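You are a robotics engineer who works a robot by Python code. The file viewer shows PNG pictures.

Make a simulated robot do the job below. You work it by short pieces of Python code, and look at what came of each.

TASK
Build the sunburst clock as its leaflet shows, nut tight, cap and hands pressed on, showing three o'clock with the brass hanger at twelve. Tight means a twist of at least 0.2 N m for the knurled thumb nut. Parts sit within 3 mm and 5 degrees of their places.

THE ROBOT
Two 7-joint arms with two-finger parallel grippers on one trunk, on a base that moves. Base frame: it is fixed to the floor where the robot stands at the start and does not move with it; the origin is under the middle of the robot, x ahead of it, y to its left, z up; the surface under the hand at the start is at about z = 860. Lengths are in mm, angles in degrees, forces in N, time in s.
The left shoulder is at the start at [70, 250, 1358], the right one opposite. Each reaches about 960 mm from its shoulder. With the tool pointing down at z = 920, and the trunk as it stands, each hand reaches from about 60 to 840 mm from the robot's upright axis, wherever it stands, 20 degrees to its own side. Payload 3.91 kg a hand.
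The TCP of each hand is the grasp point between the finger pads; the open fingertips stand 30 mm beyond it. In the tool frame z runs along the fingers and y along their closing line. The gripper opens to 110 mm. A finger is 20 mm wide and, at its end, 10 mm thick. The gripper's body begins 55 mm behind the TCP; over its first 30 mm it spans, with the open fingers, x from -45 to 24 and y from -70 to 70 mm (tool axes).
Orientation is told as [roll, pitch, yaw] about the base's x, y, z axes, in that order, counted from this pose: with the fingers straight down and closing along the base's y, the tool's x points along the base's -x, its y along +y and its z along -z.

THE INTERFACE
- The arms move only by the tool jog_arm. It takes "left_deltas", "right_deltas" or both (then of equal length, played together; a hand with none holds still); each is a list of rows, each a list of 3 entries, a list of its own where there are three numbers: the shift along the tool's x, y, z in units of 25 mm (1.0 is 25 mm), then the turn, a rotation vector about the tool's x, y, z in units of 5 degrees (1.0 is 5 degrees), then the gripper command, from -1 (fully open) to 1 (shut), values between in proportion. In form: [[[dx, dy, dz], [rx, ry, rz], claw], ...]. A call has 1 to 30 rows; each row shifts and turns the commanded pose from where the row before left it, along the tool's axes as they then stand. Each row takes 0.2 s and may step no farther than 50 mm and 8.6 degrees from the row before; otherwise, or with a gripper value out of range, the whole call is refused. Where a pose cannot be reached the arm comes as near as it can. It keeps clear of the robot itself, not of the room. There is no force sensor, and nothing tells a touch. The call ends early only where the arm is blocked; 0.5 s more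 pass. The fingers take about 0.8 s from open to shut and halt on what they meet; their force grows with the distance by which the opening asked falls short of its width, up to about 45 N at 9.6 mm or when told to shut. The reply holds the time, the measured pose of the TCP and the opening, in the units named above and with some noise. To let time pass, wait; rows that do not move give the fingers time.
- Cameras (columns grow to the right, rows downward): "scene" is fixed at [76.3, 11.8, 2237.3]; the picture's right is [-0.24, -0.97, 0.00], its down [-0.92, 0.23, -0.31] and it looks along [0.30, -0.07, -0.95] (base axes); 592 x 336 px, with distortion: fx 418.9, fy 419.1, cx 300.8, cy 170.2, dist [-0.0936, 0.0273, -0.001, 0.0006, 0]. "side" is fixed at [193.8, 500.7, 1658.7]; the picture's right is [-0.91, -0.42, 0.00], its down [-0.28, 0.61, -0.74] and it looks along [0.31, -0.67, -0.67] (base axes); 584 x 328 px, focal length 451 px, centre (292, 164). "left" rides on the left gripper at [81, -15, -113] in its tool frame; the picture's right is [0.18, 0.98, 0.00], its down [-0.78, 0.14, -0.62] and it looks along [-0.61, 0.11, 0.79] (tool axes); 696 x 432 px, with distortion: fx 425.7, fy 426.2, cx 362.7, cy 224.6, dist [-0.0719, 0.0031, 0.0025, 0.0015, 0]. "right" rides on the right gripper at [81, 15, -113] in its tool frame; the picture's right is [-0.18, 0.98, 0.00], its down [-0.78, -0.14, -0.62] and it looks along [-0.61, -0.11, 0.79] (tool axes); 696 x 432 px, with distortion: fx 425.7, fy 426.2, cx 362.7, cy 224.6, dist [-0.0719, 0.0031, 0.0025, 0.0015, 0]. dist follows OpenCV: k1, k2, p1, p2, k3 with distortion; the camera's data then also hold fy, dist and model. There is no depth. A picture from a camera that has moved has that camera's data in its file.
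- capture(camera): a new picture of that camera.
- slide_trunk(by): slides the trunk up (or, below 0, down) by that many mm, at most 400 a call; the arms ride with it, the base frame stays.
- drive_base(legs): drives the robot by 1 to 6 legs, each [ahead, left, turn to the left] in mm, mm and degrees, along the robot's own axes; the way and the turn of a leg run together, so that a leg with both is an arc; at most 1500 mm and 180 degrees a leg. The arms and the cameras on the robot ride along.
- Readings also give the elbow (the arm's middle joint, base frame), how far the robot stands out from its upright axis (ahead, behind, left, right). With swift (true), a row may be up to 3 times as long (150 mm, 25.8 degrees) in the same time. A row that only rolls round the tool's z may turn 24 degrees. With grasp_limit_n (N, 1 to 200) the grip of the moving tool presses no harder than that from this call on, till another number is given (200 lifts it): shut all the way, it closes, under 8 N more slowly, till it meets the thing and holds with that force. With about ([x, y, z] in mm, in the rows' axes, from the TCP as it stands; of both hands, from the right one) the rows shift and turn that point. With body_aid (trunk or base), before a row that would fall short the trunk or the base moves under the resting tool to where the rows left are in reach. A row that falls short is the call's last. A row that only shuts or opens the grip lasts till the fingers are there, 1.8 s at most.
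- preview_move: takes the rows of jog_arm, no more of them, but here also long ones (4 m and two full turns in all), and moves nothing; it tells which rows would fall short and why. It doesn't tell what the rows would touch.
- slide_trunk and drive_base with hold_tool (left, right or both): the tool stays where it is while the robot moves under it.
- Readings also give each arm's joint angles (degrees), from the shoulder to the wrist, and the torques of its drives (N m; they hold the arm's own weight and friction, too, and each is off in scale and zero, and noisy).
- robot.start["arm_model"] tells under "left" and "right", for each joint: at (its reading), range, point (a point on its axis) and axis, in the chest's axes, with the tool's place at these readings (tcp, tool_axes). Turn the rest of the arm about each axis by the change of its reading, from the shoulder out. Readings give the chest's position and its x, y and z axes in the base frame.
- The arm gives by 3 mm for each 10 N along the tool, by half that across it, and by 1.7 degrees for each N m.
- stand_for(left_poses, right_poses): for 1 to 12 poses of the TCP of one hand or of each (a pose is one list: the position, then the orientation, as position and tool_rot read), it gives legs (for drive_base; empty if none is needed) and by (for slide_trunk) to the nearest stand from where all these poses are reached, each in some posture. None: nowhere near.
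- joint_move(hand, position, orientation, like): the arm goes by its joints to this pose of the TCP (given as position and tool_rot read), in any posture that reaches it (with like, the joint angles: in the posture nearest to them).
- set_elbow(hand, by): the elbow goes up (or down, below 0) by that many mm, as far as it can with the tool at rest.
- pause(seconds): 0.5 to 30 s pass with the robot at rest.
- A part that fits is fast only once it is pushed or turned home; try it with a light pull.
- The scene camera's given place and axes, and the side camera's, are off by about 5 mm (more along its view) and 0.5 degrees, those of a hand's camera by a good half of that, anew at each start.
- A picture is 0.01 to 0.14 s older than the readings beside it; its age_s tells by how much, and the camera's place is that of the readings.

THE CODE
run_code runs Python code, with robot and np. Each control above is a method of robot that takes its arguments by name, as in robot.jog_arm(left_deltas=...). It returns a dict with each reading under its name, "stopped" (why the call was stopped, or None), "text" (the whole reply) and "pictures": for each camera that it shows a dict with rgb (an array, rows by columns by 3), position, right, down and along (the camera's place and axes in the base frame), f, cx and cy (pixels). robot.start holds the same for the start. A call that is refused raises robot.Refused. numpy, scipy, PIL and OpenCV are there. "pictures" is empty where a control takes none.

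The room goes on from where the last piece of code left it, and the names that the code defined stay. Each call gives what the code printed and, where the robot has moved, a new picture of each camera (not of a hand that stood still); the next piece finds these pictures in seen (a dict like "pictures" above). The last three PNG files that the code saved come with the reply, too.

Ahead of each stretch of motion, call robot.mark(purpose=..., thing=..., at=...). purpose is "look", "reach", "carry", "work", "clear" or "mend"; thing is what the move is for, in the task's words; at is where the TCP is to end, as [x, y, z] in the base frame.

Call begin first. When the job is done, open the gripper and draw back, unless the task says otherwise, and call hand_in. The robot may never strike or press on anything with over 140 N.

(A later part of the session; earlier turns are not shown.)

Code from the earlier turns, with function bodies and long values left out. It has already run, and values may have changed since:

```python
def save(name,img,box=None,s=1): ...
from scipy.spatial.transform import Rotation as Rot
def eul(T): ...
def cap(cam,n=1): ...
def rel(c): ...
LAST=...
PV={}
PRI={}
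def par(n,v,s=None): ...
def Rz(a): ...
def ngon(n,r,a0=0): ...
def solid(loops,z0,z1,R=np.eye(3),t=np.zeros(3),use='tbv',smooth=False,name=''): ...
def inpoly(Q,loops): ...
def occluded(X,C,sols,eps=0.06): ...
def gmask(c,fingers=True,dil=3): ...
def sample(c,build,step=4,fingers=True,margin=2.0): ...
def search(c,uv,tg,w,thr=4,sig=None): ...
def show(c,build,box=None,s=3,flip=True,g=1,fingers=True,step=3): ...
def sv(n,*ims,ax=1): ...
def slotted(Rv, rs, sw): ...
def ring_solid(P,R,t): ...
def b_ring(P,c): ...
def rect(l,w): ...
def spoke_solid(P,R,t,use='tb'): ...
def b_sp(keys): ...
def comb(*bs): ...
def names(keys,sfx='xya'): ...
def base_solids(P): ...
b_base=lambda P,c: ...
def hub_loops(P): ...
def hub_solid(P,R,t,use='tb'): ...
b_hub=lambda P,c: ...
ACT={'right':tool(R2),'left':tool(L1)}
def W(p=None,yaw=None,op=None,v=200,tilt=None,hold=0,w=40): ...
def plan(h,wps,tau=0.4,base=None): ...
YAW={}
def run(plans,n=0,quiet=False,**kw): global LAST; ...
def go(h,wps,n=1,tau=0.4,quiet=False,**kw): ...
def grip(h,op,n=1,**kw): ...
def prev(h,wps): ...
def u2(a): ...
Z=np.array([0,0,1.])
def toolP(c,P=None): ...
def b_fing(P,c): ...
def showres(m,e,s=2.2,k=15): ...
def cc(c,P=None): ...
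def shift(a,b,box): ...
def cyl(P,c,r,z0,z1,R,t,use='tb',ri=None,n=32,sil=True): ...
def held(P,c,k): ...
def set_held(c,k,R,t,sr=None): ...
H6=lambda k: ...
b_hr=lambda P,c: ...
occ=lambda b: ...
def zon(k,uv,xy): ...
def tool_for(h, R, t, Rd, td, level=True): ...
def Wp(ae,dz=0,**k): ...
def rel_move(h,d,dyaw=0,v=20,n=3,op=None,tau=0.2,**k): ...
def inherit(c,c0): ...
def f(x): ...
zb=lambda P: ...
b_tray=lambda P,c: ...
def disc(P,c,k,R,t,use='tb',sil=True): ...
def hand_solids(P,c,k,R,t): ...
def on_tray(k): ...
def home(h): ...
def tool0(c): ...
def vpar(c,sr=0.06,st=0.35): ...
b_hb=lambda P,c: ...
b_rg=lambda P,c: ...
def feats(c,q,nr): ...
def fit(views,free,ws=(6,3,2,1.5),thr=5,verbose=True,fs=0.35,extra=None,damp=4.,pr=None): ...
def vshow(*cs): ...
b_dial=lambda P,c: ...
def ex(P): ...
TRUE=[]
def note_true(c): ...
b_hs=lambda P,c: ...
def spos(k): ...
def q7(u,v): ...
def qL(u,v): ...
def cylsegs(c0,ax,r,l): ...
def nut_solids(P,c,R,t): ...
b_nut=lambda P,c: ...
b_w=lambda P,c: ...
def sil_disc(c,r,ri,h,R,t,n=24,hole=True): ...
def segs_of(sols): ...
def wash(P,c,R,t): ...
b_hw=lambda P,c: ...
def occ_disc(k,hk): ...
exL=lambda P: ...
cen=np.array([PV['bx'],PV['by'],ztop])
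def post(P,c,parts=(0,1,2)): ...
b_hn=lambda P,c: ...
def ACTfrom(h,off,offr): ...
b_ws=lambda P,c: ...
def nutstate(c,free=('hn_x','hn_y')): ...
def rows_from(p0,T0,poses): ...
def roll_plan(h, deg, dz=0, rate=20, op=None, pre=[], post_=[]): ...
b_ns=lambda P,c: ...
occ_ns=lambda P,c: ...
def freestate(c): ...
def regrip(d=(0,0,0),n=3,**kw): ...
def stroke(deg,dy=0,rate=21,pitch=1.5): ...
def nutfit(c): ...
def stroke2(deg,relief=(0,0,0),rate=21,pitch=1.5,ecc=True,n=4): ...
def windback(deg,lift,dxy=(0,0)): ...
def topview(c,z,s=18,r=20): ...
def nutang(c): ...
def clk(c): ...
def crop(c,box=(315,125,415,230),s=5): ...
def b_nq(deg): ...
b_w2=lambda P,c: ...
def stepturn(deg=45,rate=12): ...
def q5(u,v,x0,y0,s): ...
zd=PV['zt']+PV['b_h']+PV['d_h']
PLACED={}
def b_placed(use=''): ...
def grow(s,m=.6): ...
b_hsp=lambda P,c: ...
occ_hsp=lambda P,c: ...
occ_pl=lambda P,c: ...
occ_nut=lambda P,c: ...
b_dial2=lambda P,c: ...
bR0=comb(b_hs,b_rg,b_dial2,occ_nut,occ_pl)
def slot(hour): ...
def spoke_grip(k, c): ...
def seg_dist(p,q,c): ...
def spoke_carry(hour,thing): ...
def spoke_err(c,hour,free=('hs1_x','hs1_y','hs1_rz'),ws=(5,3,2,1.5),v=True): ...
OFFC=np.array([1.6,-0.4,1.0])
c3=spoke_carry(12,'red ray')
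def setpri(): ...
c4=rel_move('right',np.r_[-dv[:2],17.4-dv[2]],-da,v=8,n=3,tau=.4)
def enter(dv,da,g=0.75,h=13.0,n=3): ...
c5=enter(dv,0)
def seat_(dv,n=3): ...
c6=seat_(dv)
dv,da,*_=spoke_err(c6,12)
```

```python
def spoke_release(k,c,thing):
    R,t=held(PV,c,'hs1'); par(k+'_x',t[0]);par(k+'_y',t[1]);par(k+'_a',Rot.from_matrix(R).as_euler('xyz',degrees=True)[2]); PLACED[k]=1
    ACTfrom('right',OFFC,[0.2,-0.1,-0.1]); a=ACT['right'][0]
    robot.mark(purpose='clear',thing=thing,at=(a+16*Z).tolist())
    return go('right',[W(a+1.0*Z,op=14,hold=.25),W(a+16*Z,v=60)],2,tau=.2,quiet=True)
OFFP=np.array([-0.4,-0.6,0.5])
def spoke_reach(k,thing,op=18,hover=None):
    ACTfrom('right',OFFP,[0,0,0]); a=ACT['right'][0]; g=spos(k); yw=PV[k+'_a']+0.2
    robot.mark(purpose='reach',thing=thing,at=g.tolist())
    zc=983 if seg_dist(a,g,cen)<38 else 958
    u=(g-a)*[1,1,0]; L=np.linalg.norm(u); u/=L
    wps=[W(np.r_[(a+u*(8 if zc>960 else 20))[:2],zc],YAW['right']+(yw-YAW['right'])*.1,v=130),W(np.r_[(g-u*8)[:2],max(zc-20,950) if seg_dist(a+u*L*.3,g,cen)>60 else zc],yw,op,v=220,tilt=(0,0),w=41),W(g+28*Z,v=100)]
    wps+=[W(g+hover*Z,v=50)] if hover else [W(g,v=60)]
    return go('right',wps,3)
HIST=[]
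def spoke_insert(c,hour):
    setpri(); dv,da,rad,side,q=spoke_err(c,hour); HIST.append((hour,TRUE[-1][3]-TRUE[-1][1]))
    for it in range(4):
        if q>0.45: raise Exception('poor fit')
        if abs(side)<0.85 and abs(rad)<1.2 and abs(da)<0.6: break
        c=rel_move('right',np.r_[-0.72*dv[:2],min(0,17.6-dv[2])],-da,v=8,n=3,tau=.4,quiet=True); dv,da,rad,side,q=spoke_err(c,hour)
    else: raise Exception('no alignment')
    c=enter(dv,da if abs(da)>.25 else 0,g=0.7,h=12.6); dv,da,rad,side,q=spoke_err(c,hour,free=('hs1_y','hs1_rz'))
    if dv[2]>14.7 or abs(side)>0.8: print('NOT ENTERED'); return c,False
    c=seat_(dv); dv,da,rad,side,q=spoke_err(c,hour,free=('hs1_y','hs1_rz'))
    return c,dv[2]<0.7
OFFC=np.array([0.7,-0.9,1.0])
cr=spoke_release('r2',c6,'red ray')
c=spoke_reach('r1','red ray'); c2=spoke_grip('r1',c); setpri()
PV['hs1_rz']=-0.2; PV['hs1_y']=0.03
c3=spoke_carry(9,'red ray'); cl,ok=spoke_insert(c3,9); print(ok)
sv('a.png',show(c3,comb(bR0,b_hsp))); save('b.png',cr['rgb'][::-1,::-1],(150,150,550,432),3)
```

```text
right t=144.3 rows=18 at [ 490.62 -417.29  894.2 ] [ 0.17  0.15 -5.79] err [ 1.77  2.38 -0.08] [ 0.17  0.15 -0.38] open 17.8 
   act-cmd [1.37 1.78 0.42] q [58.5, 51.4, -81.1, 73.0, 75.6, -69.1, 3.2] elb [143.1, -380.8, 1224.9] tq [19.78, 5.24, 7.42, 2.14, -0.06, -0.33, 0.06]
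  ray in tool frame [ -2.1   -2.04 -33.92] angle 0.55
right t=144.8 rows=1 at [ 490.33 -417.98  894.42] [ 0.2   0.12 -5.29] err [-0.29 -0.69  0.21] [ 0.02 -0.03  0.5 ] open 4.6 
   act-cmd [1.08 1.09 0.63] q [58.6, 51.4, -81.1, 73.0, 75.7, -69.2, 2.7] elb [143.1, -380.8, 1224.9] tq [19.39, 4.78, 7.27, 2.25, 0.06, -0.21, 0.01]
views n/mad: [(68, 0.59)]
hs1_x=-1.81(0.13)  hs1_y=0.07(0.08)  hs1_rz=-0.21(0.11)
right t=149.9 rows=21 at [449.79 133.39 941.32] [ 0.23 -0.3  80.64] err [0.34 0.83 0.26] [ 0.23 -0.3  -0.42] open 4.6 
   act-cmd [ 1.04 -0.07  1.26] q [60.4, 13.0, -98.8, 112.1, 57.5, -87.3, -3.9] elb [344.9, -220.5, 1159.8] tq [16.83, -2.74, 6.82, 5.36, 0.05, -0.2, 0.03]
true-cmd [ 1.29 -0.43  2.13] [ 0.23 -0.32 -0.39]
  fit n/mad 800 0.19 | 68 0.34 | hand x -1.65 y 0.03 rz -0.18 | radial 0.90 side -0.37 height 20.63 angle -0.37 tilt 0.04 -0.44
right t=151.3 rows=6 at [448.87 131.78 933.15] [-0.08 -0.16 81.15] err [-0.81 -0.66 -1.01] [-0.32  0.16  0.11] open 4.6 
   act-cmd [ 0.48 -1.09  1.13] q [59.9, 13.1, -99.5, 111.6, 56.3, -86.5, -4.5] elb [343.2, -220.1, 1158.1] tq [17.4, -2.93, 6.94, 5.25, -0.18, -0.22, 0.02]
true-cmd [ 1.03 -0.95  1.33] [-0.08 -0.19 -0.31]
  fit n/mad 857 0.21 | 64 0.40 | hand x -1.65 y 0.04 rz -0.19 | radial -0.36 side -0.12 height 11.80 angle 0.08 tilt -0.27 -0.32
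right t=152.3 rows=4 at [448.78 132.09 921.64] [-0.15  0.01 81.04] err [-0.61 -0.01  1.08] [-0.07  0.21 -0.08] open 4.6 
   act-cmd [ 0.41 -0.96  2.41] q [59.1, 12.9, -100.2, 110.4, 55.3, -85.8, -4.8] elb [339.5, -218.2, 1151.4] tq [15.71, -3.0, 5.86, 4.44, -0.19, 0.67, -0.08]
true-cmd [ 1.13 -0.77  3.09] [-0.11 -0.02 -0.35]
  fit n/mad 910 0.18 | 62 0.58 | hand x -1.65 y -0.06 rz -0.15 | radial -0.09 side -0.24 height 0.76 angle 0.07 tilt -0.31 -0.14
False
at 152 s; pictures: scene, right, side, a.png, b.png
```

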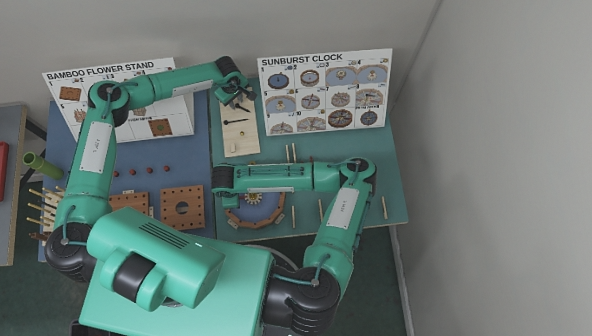

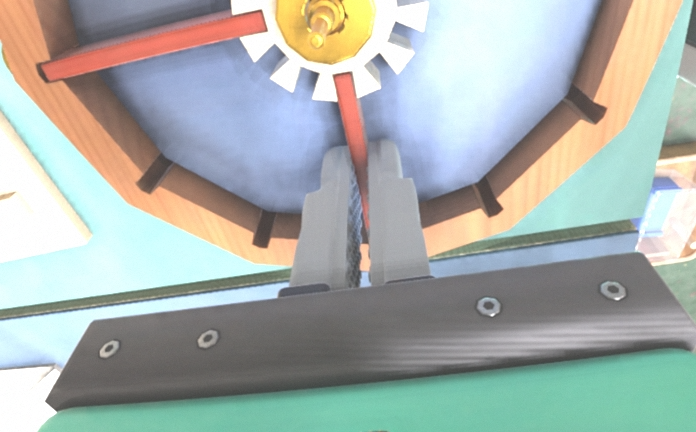

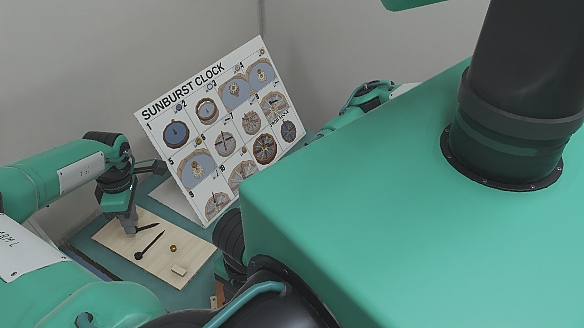

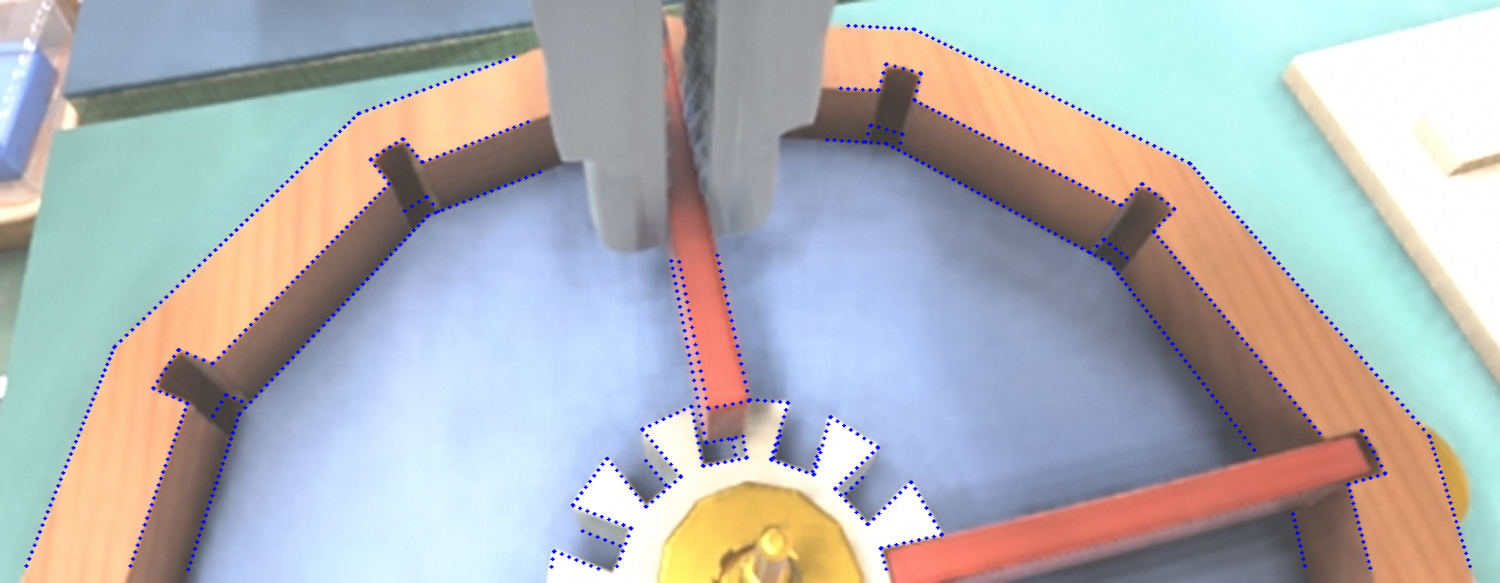

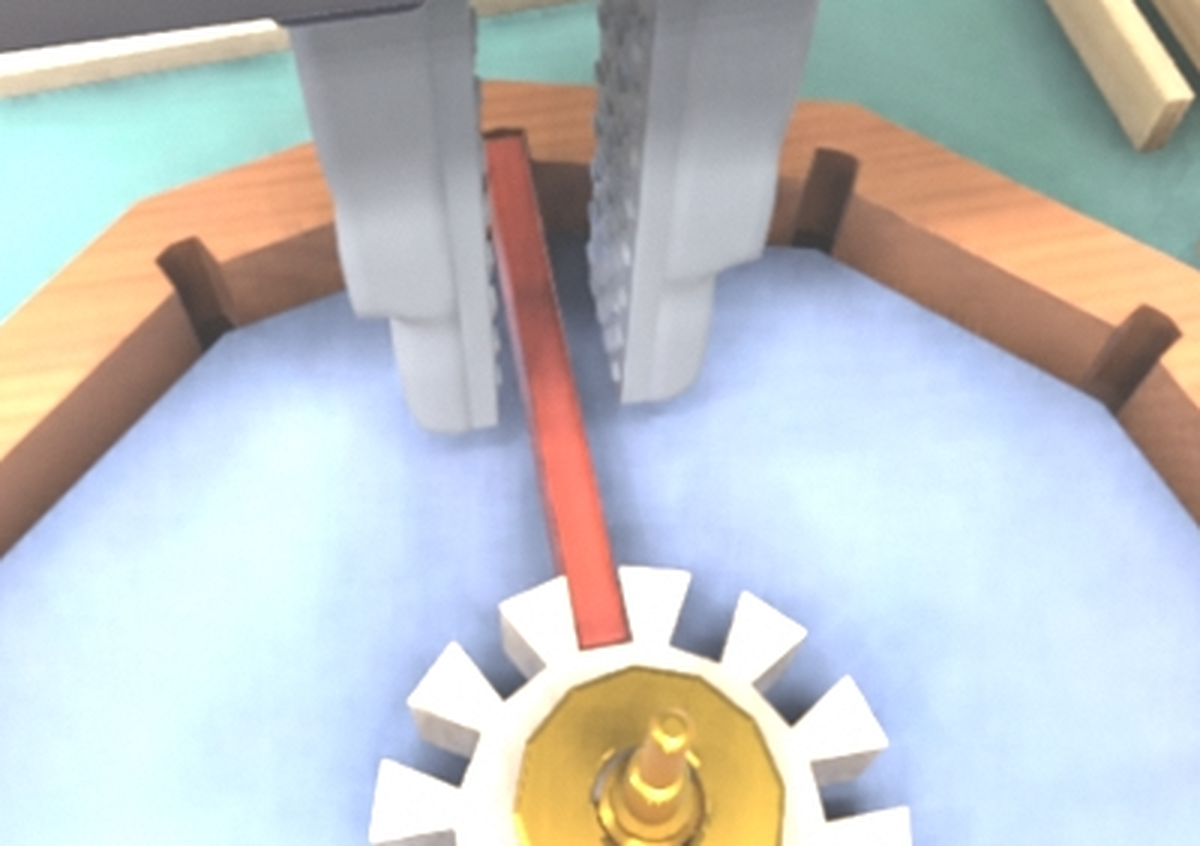

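```python
_si=spoke_insert
def spoke_insert(c,hour):
    c,ok=_si(c,hour); R,t=held(PV,c,'hs1'); return c,(t[2]-zd<1.3)
def cycle(prev_k,prev_thing,k,thing,hour,op=18,hover=None):
    global cl,cr,c3
    cr=spoke_release(prev_k,cl,prev_thing)
    c=spoke_reach(k,thing,op,hover)
    if hover:
        vpar(c); fit([(c,b_sp([k]),dict(step=3,margin=1.5))],names([k]),ws=(6,3,2,1.5)); ACT['right']=toolP(c); g=spos(k); a=ACT['right'][0]
        c=go('right',[W(np.r_[a[:2]+.8*(g-a)[:2],a[2]-3],PV[k+'_a']+.2,v=15),W(np.r_[a[:2]+.8*(g-a)[:2],g[2]],v=45)],3,tau=.3)
    setpri(); c2=spoke_grip(k,c); PV['hs1_rz']=-0.2; PV['hs1_y']=0.03
    c3=spoke_carry(hour,thing); cl,ok=spoke_insert(c3,hour); print('seated',ok)
    sv('a.png',show(c3,comb(bR0,b_hsp))); return ok
OFFC=np.array([1.0,-0.8,1.2]); OFFP=np.array([0.5,-0.2,0.5])
cycle('r1','red ray','r3','red ray',6)
```

```text
right t=159.0 rows=19 at [ 498.8  -143.14  894.76] [ 0.27  0.09 -6.58] err [-1.38  0.8   0.48] [ 0.27  0.09 -0.07] open 17.5 
   act-cmd [-0.88  0.6   0.98] q [52.0, 40.2, -81.1, 100.6, 58.7, -79.4, 42.3] elb [190.2, -337.2, 1166.2] tq [17.93, 1.94, 7.34, 5.71, -0.03, -0.33, 0.04]
  ray in tool frame [  0.37  -0.1  -34.48] angle 0.11
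right t=159.6 rows=1 at [ 498.94 -143.98  894.89] [-0.2   0.19 -6.61] err [ 0.14 -0.84  0.13] [-0.46  0.1  -0.03] open 4.8 
   act-cmd [-0.75 -0.24  1.11] q [52.1, 40.1, -81.3, 100.6, 58.4, -79.8, 42.5] elb [194.4, -340.5, 1164.8] tq [18.59, 1.7, 6.88, 5.11, 0.13, -0.24, -0.03]
views n/mad: [(63, 0.39)]
hs1_x=0.72(0.11)  hs1_y=-0.00(0.07)  hs1_rz=-0.18(0.11)
right t=162.7 rows=14 at [383.26  84.37 941.39] [-0.03  0.14 -8.91] err [ 0.58  0.92 -0.22] [-0.03  0.14 -0.11] open 4.8 
   act-cmd [1.58 0.12 0.98] q [46.4, 24.1, -89.4, 124.1, 46.9, -97.3, 80.5] elb [246.9, -259.8, 1100.3] tq [13.46, -1.18, 5.09, 7.38, -0.06, -0.12, 0.04]
true-cmd [1.59 0.97 1.23] [-0.01  0.11 -0.14]
  fit n/mad 771 0.21 | 63 0.41 | hand x 0.71 y 0.09 rz -0.22 | radial -0.22 side -1.89 height 19.53 angle -0.16 tilt 0.19 -0.08
true-cmd [ 1.31 -0.14  1.69] [ 0.03  0.07 -0.29]
  fit n/mad 767 0.24 | 63 0.39 | hand x 0.86 y 0.11 rz -0.23 | radial -0.14 side 0.56 height 18.06 angle -0.16 tilt 0.23 -0.12
right t=164.9 rows=5 at [384.1   83.74 937.81] [-0.02 -0.18 -8.91] err [1.51 0.55 3.09] [-0.05 -0.25  0.02] open 4.8 
   act-cmd [2.82 0.41 4.79] q [46.1, 24.4, -89.6, 123.8, 46.3, -96.7, 80.1] elb [246.4, -261.7, 1098.0] tq [11.96, -0.8, 3.01, 5.32, 0.08, -0.01, 0.03]
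true-cmd [1.85 0.43 4.56] [ 0.01 -0.17 -0.34]
  fit n/mad 755 0.21 | 62 0.39 | hand x 0.86 y 0.09 rz -0.21 | radial -0.63 side -0.44 height 15.47 angle -0.20 tilt 0.21 -0.36
NOT ENTERED
seated False
at 165 s; pictures: scene, right, side, a.png
```

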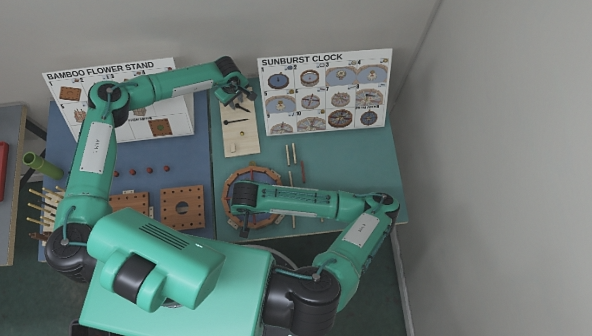

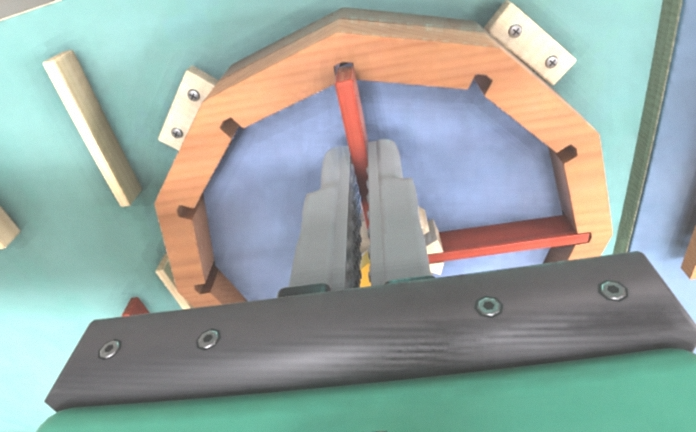

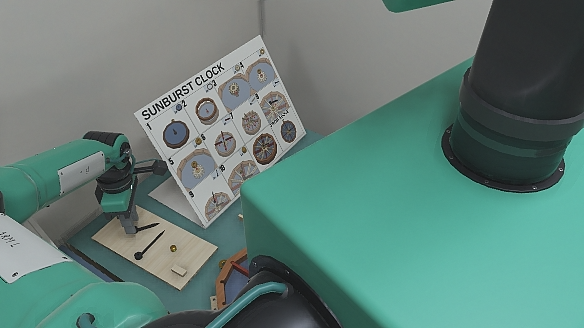

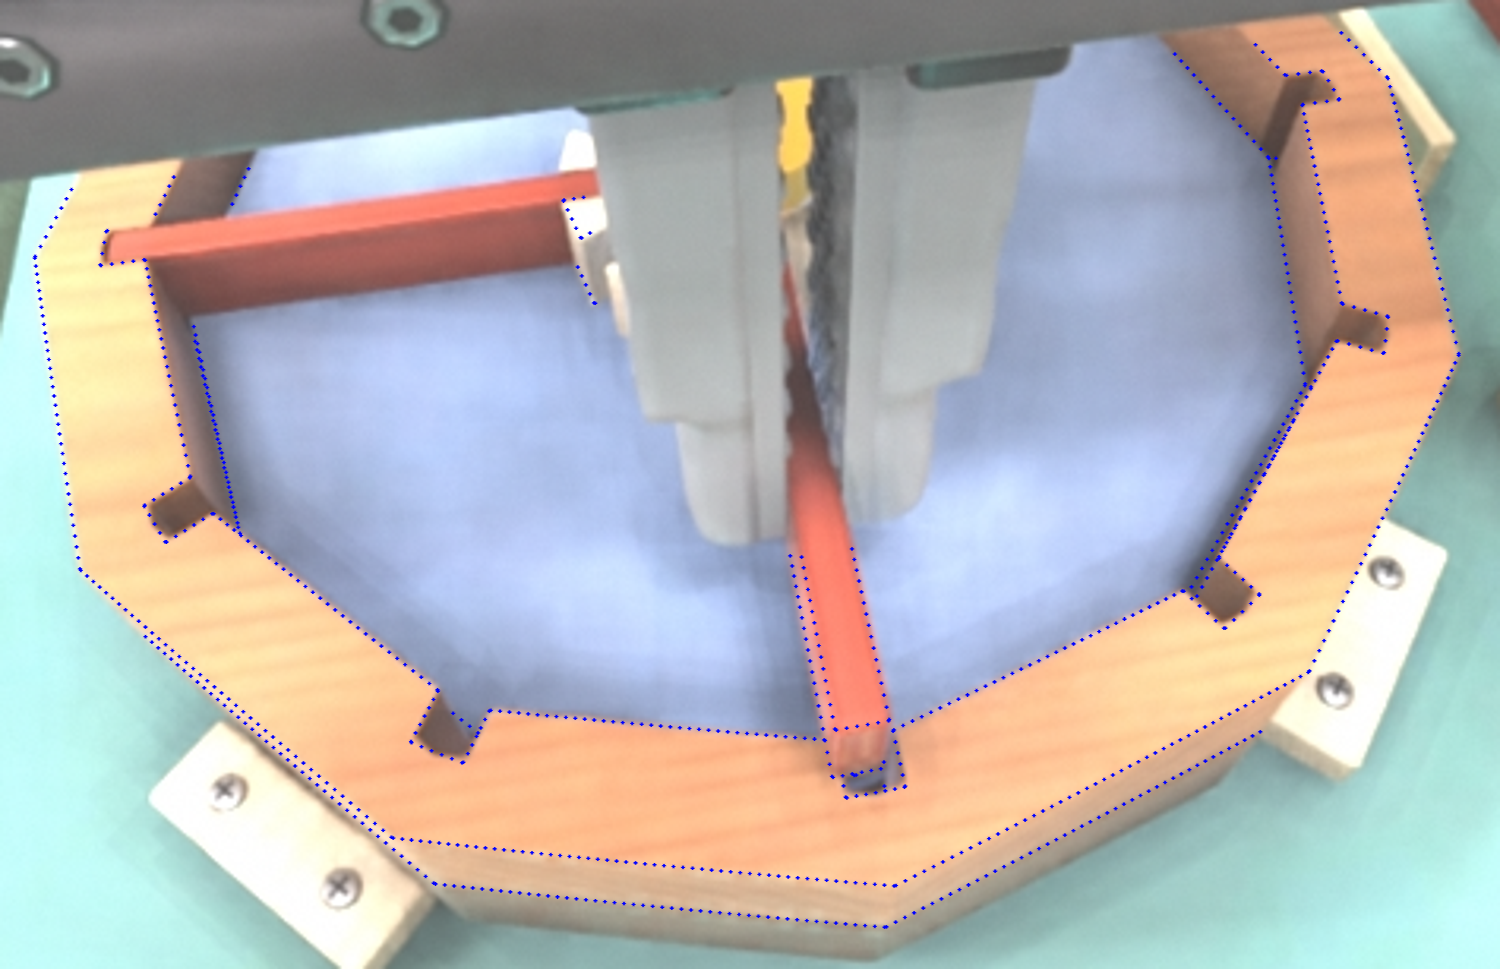

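```python
import inspect
c=cap('right',3)
print(spoke_err(c,6))
sv('a.png',show(c,comb(bR0,b_hsp)))
```

```text
true-cmd [1.87 0.45 4.58] [ 0.01 -0.16 -0.34]
  fit n/mad 757 0.20 | 63 0.40 | hand x 0.82 y 0.09 rz -0.22 | radial -0.61 side -0.46 height 15.49 angle -0.20 tilt 0.20 -0.36
(array([ 0.67,  0.36, 15.49]), np.float64(-0.2015141056160985), np.float64(-0.6060626940579353), np.float64(-0.4620631942995479), np.float64(0.2406860990090036))
at 165 s; pictures: a.png
```

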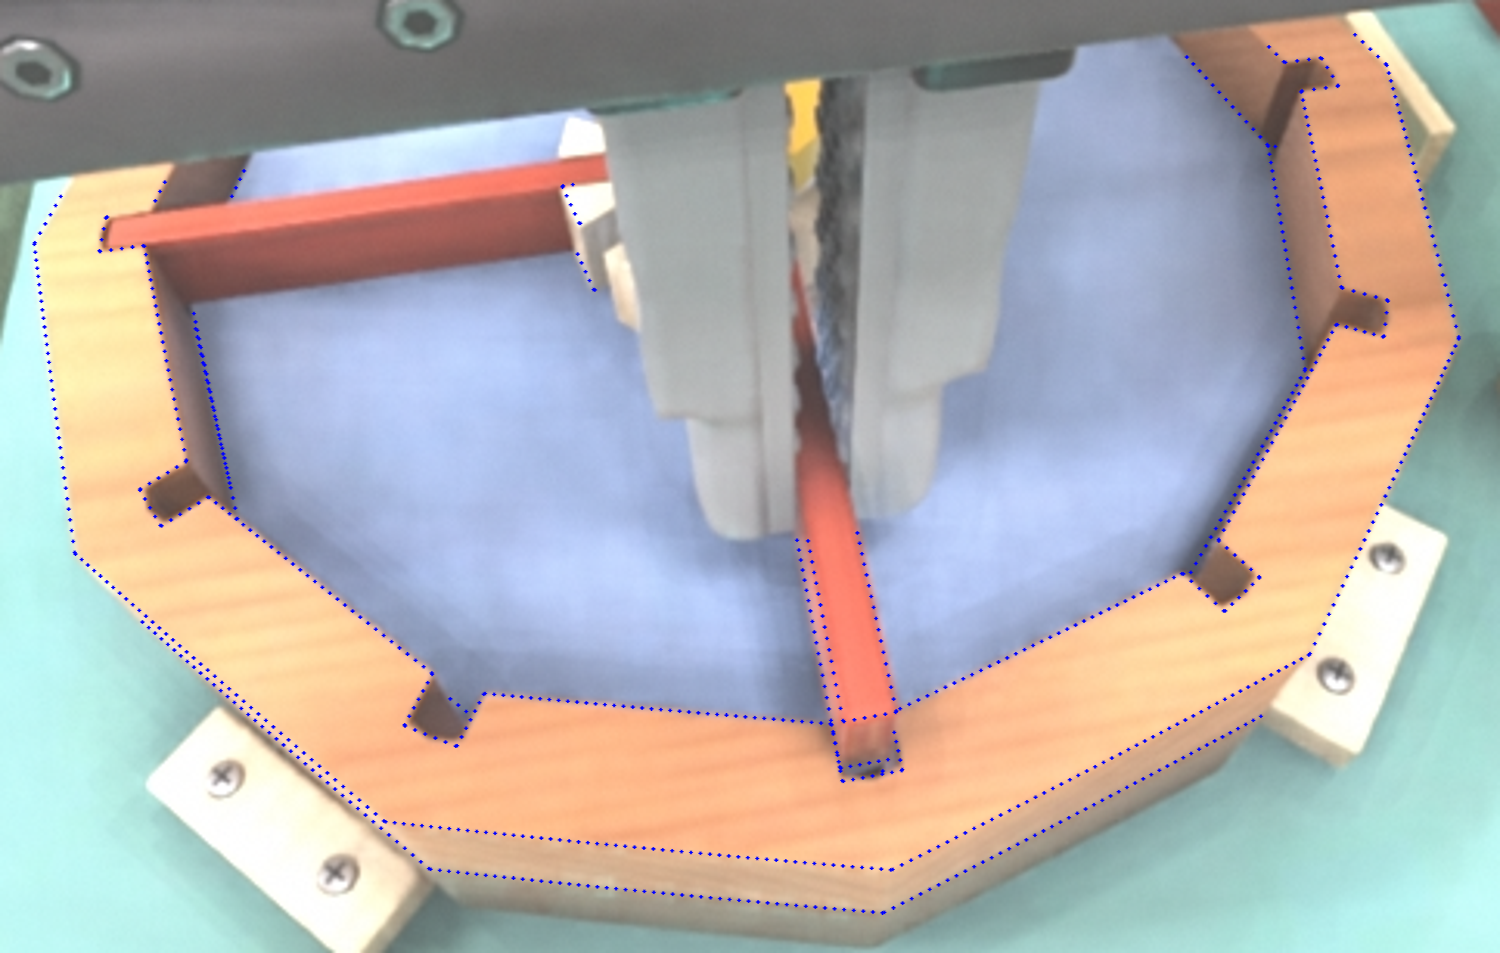

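```python
for t in TRUE[-16:]: print(t[0],t[1],t[3],t[3]-t[1],eul(t[4])-eul(t[2]))
print(HIST)
print(PV['hub_rs'],PV['ring_rs'],[ (k,round(v,2)) for k,v in PV.items() if k.startswith('hs') or k.startswith('rg')])
print(LAST['right_joint torques'])
```

```text
left [441.15  73.35 936.2 ] [439.93  73.74 936.29] [-1.21  0.39  0.08] [ 0.06 -0.19 -0.02]
left [441.15  73.35 936.02] [439.82  73.98 935.85] [-1.32  0.63 -0.16] [0.02 0.12 0.79]
left [790.94  58.32 915.77] [790.03  58.46 915.55] [-0.9   0.14 -0.22] [-0.06  0.24 -0.09]
left [790.94  58.32 915.77] [789.55  58.2  916.49] [-1.39 -0.12  0.72] [ 0.31 -0.06  0.21]
right [494.65  65.25 939.89] [494.61  63.52 940.83] [-0.03 -1.73  0.94] [ 0.31 -0.17 -0.08]
right [494.65  65.25 939.89] [494.61  63.52 940.83] [-0.03 -1.73  0.94] [ 0.3  -0.17 -0.08]
right [496.11  66.6  937.84] [496.37  66.03 938.5 ] [ 0.26 -0.57  0.66] [ 0.27 -0.12 -0.14]
right [495.88  65.76 933.73] [496.32  64.73 935.72] [ 0.43 -1.02  1.99] [ 0.32  0.01 -0.2 ]
right [495.82  65.83 918.39] [495.62  65.17 921.22] [-0.2  -0.67  2.83] [ 0.3  -0.25 -0.21]
right [448.75 133.45 940.05] [450.04 133.02 942.19] [ 1.29 -0.43  2.13] [ 0.23 -0.32 -0.39]
right [448.39 132.87 932.03] [449.42 131.92 933.36] [ 1.03 -0.95  1.33] [-0.08 -0.19 -0.31]
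right [448.36 133.06 919.23] [449.49 132.29 922.32] [ 1.13 -0.77  3.09] [-0.11 -0.02 -0.35]
right [381.68  84.25 940.41] [383.27  85.22 941.65] [1.59 0.97 1.23] [-0.01  0.11 -0.14]
right [381.31  82.93 938.48] [382.62  82.79 940.17] [ 1.31 -0.14  1.69] [ 0.03  0.07 -0.29]
right [381.27  83.33 933.02] [383.13  83.76 937.58] [1.85 0.43 4.56] [ 0.01 -0.17 -0.34]
right [381.27  83.33 933.02] [383.15  83.78 937.6 ] [1.87 0.45 4.58] [ 0.01 -0.16 -0.34]
[(9, array([ 1.29, -0.43,  2.13])), (6, array([1.59, 0.97, 1.23]))]
18.865892988520407 95.747887202644 [('rg_x', 440.05), ('rg_y', 74.19), ('rg_a', -9.13), ('hs_x', 439.88), ('hs_y', 74.21), ('hs_a', -9.5), ('hs1_x', 0.82), ('hs1_y', 0.09), ('hs1_z', np.float64(-34.48)), ('hs1_rx', 0.2), ('hs1_ry', -0.19), ('hs1_rz', -0.22)]
[11.96, -0.8, 3.01, 5.32, 0.08, -0.01, 0.03]
at 165 s; pictures: none, as the robot has not moved
```

```python
robot.mark(purpose='mend',thing='red ray',at=[382.5,83.4,938.6])
a,T=ACT['right']; e=eul(T)
c=go('right',[W(a+np.array([-0.1,-0.05,3.0]),v=15),W(a+np.array([-0.35,-0.2,4.1]),e[2]+0.1,v=8)],3,tau=.3)
dv,da,rad,side,q=spoke_err(c,6); print(dv)
sv('a.png',show(c,comb(bR0,b_hsp)))
```

```text
right t=166.7 rows=4 at [382.75  82.84 939.3 ] [ 0.03  0.15 -8.96] err [-0.05 -0.73 -2.4 ] [ 0.02  0.31 -0.08] open 4.8 
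   act-cmd [ 1.83 -0.29  2.19] q [46.7, 24.5, -90.1, 123.9, 46.9, -96.4, 80.5] elb [244.9, -263.0, 1103.6] tq [13.48, -1.0, 5.27, 7.71, 0.05, -0.08, 0.02]
true-cmd [ 1.66 -0.2   2.36] [ 0.01  0.12 -0.43]
  fit n/mad 762 0.21 | 62 0.41 | hand x 0.72 y 0.10 rz -0.23 | radial 0.10 side 0.45 height 17.36 angle -0.19 tilt 0.20 -0.07
[-0.17 -0.43 17.36]
at 167 s; pictures: scene, side, a.png
```

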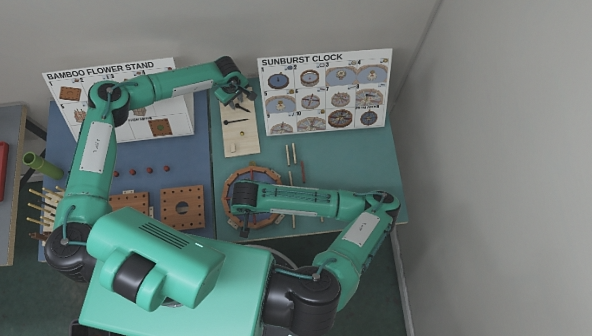

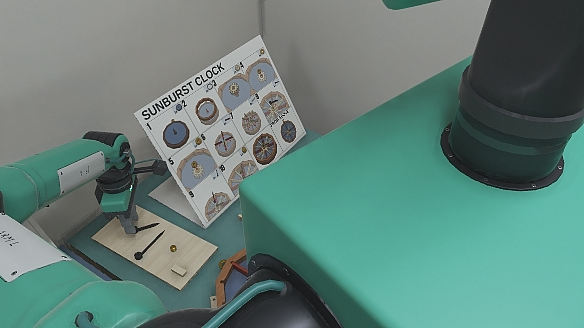

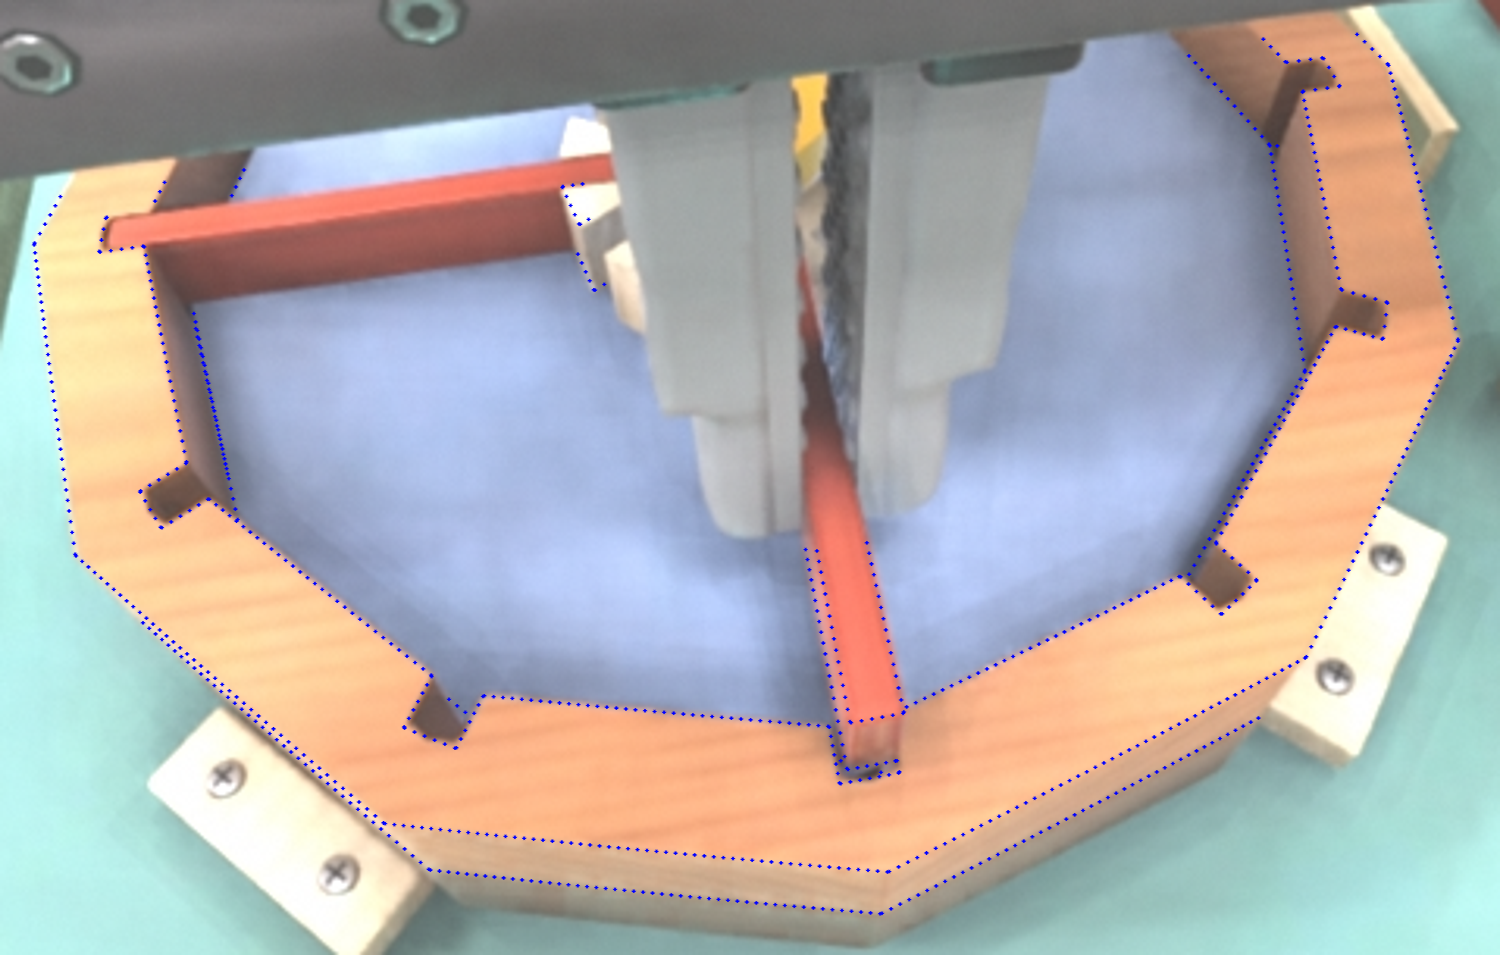

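```python
robot.mark(purpose='carry',thing='red ray',at=[382.5,83.4,922.1])
a,T=ACT['right']; e=eul(T)
c=go('right',[W(a+np.array([0.0,0.08,12.2-dv[2]]),e[2]+0.1,v=9)],3,tau=.3)
dv,da,rad,side,q=spoke_err(c,6,free=('hs1_y','hs1_rz')); print(dv)
sv('a.png',show(c,comb(bR0,b_hsp)))
```

```text
right t=167.9 rows=5 at [382.77  83.14 931.96] [-0.02  0.2  -8.4 ] err [ 0.19  0.13 -2.36] [-0.03  0.07  0.46] open 4.8 
   act-cmd [ 1.85 -0.07  0.  ] q [46.4, 24.6, -90.6, 123.3, 46.3, -95.7, 79.7] elb [248.1, -258.5, 1099.5] tq [13.65, -0.99, 4.84, 7.45, -0.02, -0.41, 0.07]
true-cmd [1.71 0.17 0.96] [-0.04  0.18 -0.07]
  fit n/mad 740 0.24 | 60 0.46 | hand x 0.72 y 0.05 rz -0.19 | radial 0.15 side 0.09 height 10.80 angle 0.30 tilt 0.15 -0.01
[-0.16 -0.06 10.8 ]
at 168 s; pictures: scene, right, side, a.png
```

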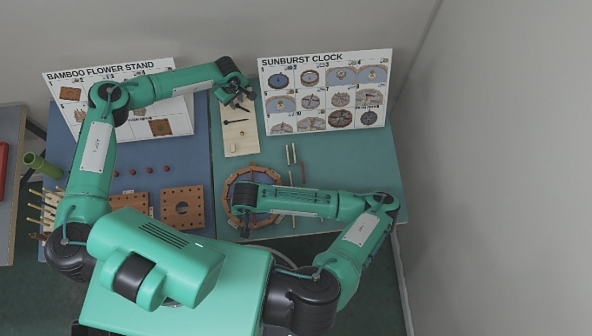

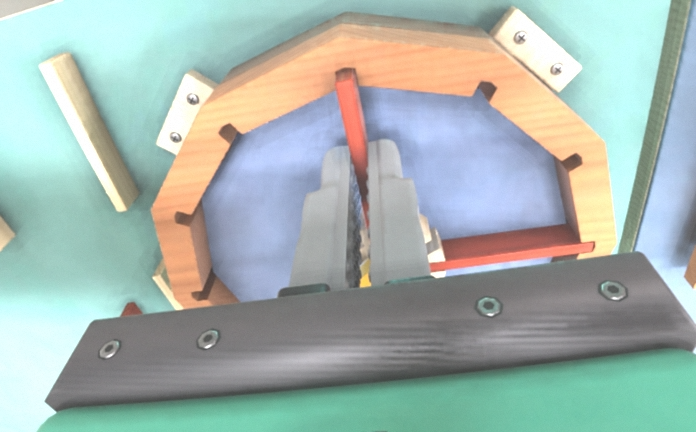

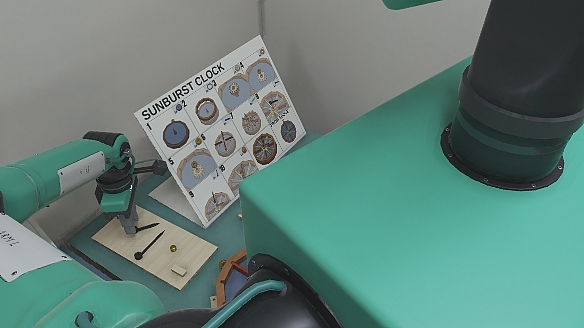

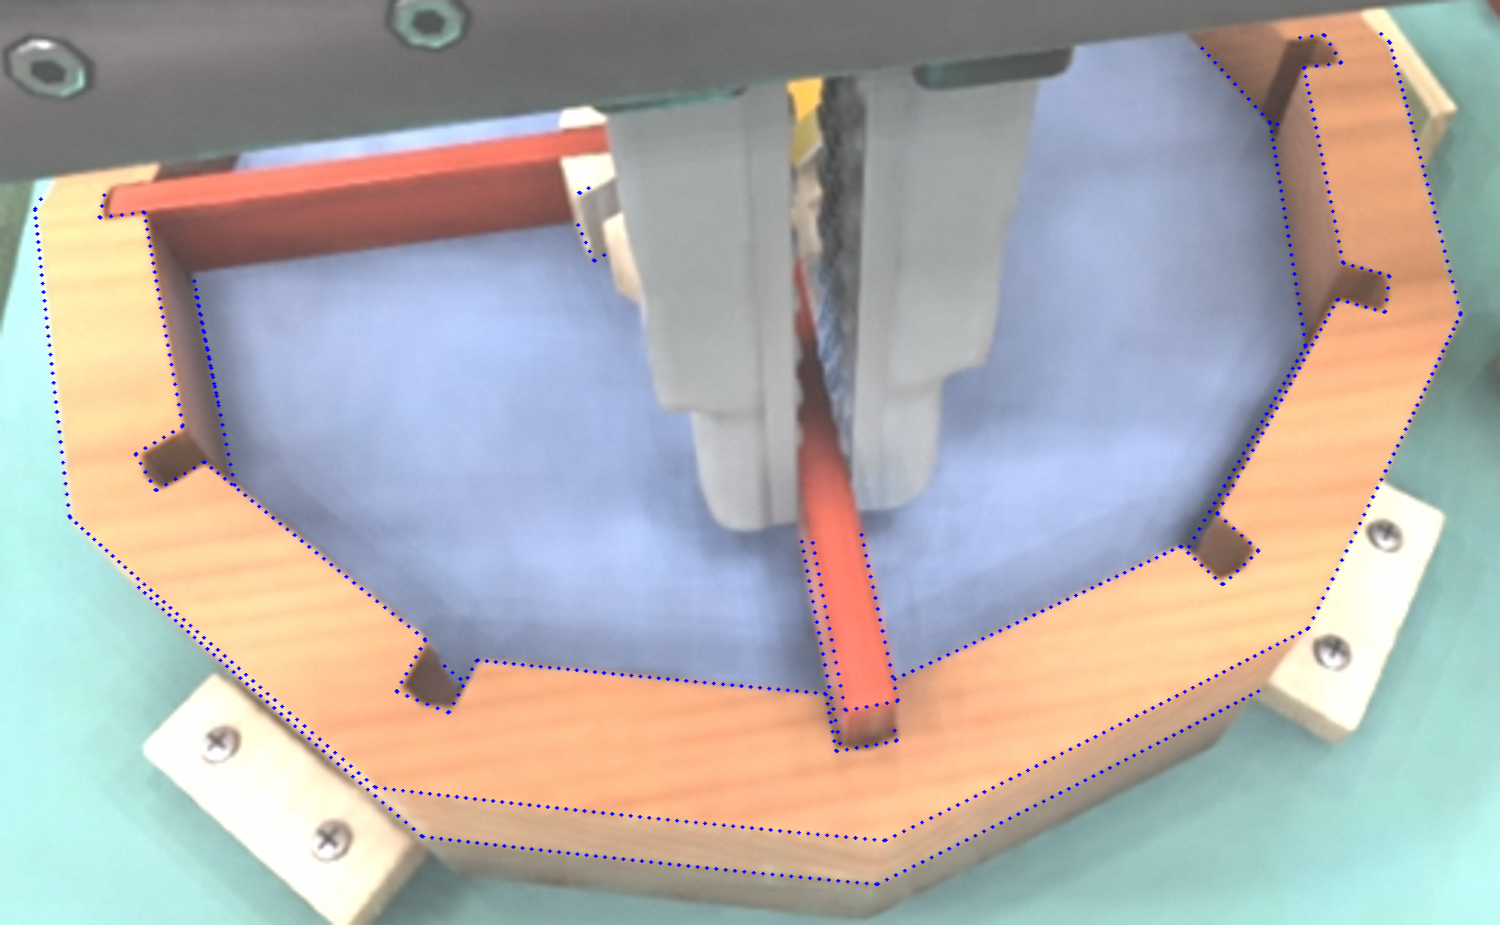

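```python
cl=seat_(dv); dv,da,rad,side,q=spoke_err(cl,6,free=('hs1_y','hs1_rz')); print(dv)
sv('a.png',show(cl,comb(bR0,b_hsp)))
```

```text
right t=169.0 rows=4 at [382.62  83.06 922.43] [-0.02  0.14 -8.41] err [-0.09 -0.35  1.32] [ 0.03 -0.05  0.1 ] open 4.8 
   act-cmd [ 1.62 -0.18  2.28] q [45.7, 24.7, -91.1, 122.1, 45.3, -94.5, 79.1] elb [244.6, -260.6, 1099.0] tq [13.61, -1.11, 4.97, 7.39, -0.04, -0.31, 0.02]
true-cmd [2.29 0.13 2.47] [-0.    0.12 -0.09]
  fit n/mad 725 0.24 | 53 0.44 | hand x 0.72 y 0.00 rz -0.18 | radial -0.55 side 0.00 height 0.50 angle 0.29 tilt 0.19 -0.08
[ 0.54 -0.09  0.5 ]
at 169 s; pictures: scene, right, side, a.png
```

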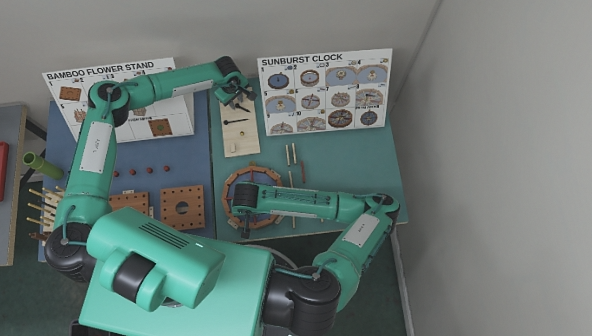

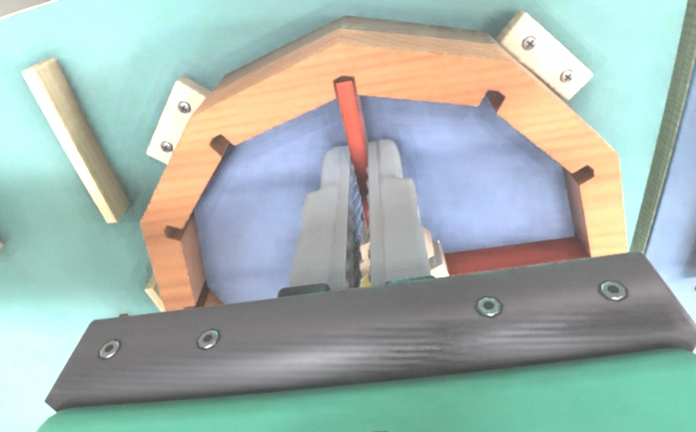

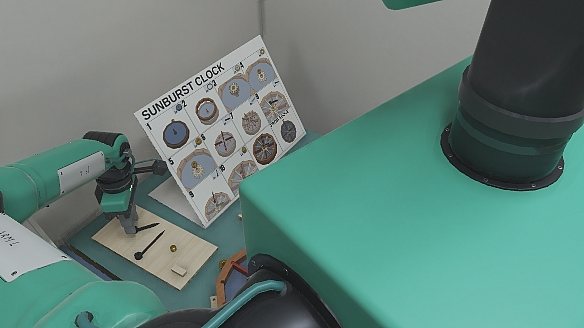

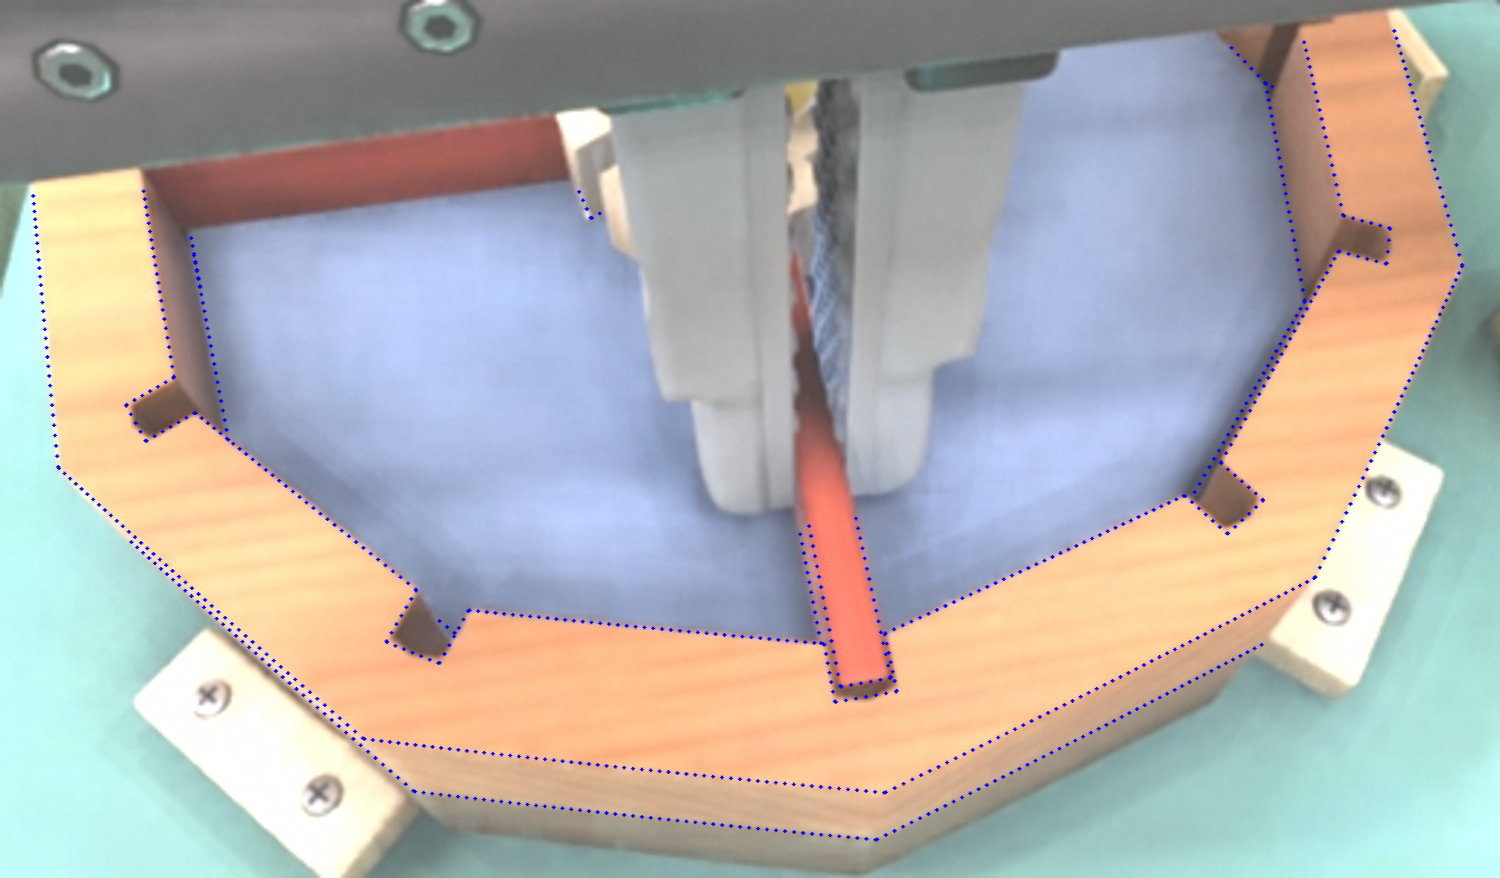

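```python
print(slot(3),[round(slot(h)[1],1) for h in range(1,13)])
ok=cycle('r3','red ray','r4','red ray',3)
```

```text
(array([430.8 ,  17.63, 887.63]), np.float64(81.14214351673115), array([-0.15, -0.99,  0.  ])) [np.float64(-38.9), np.float64(-68.9), np.float64(81.1), np.float64(51.1), np.float64(21.1), np.float64(-9.0), np.float64(-39.1), np.float64(-69.1), np.float64(80.9), np.float64(50.9), np.float64(20.9), np.float64(-9.0)]
right t=173.2 rows=12 at [ 489.06 -108.53  893.32] [ 0.11  0.27 -8.48] err [-0.94 -0.77 -0.97] [ 0.11  0.27 -0.41] open 17.9 
   act-cmd [-0.44 -0.97 -0.47] q [52.0, 38.3, -83.3, 103.5, 57.0, -80.4, 49.4] elb [201.7, -333.3, 1156.5] tq [17.76, 1.35, 6.94, 5.47, 0.06, -0.26, 0.01]
  ray in tool frame [ -0.07   1.36 -33.04] angle 0.38
right t=173.8 rows=1 at [ 488.76 -108.72  893.43] [ 0.12 -0.04 -7.99] err [-0.29 -0.19  0.11] [ 0.01 -0.31  0.49] open 4.8 
   act-cmd [-0.74 -1.16 -0.36] q [52.0, 38.4, -83.3, 103.7, 56.8, -80.2, 49.1] elb [198.0, -331.6, 1160.1] tq [18.11, 1.83, 7.22, 5.26, 0.11, -0.25, 0.01]
views n/mad: [(63, 0.49)]
hs1_x=-0.04(0.12)  hs1_y=-0.02(0.07)  hs1_rz=-0.17(0.11)
right t=177.8 rows=17 at [431.04  17.36 940.23] [ 0.29  0.15 81.17] err [ 0.21 -0.31  0.06] [ 0.29  0.15 -0.18] open 4.8 
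   act-cmd [ 1.21 -1.11  1.26] q [62.0, 30.1, -98.6, 118.9, 57.6, -83.1, -13.7] elb [271.0, -312.1, 1188.5] tq [17.52, -0.05, 6.82, 5.34, 0.11, -0.19, -0.04]
true-cmd [ 1.33 -0.98  1.42] [ 0.28  0.09 -0.28]
  fit n/mad 744 0.26 | 62 0.39 | hand x 0.14 y 0.03 rz -0.19 | radial -0.01 side 0.19 height 19.72 angle -0.27 tilt 0.17 0.13
right t=179.3 rows=6 at [430.89  17.69 932.71] [ 0.13  0.1  81.46] err [-0.14  0.18 -0.56] [-0.16  0.01  0.13] open 4.8 
   act-cmd [ 1.2  -0.79  0.87] q [61.5, 30.0, -99.0, 118.3, 56.7, -82.5, -14.2] elb [269.6, -309.8, 1184.9] tq [15.08, -1.14, 5.51, 6.39, 0.33, -0.45, -0.02]
true-cmd [ 1.29 -0.47  1.2 ] [ 0.13  0.04 -0.23]
  fit n/mad 734 0.29 | 60 0.56 | hand x 0.14 y -0.01 rz -0.16 | radial -0.52 side 0.06 height 12.38 angle 0.07 tilt 0.01 0.08
right t=180.3 rows=4 at [430.46  16.53 920.8 ] [ 0.25 -0.15 81.57] err [-0.46 -1.23  1.13] [ 0.12 -0.19  0.2 ] open 4.8 
   act-cmd [ 0.83 -1.71  2.33] q [60.5, 30.0, -99.5, 117.0, 55.8, -81.2, -15.1] elb [267.2, -307.3, 1180.0] tq [14.5, 0.14, 4.91, 4.28, 0.23, -0.16, 0.04]
true-cmd [ 1.32 -0.8   2.66] [ 0.22 -0.2  -0.11]
  fit n/mad 724 0.23 | 51 0.41 | hand x 0.14 y -0.13 rz -0.13 | radial -0.08 side 0.18 height 0.46 angle 0.23 tilt 0.11 -0.15
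seated True
at 180 s; pictures: scene, right, side, a.png
```

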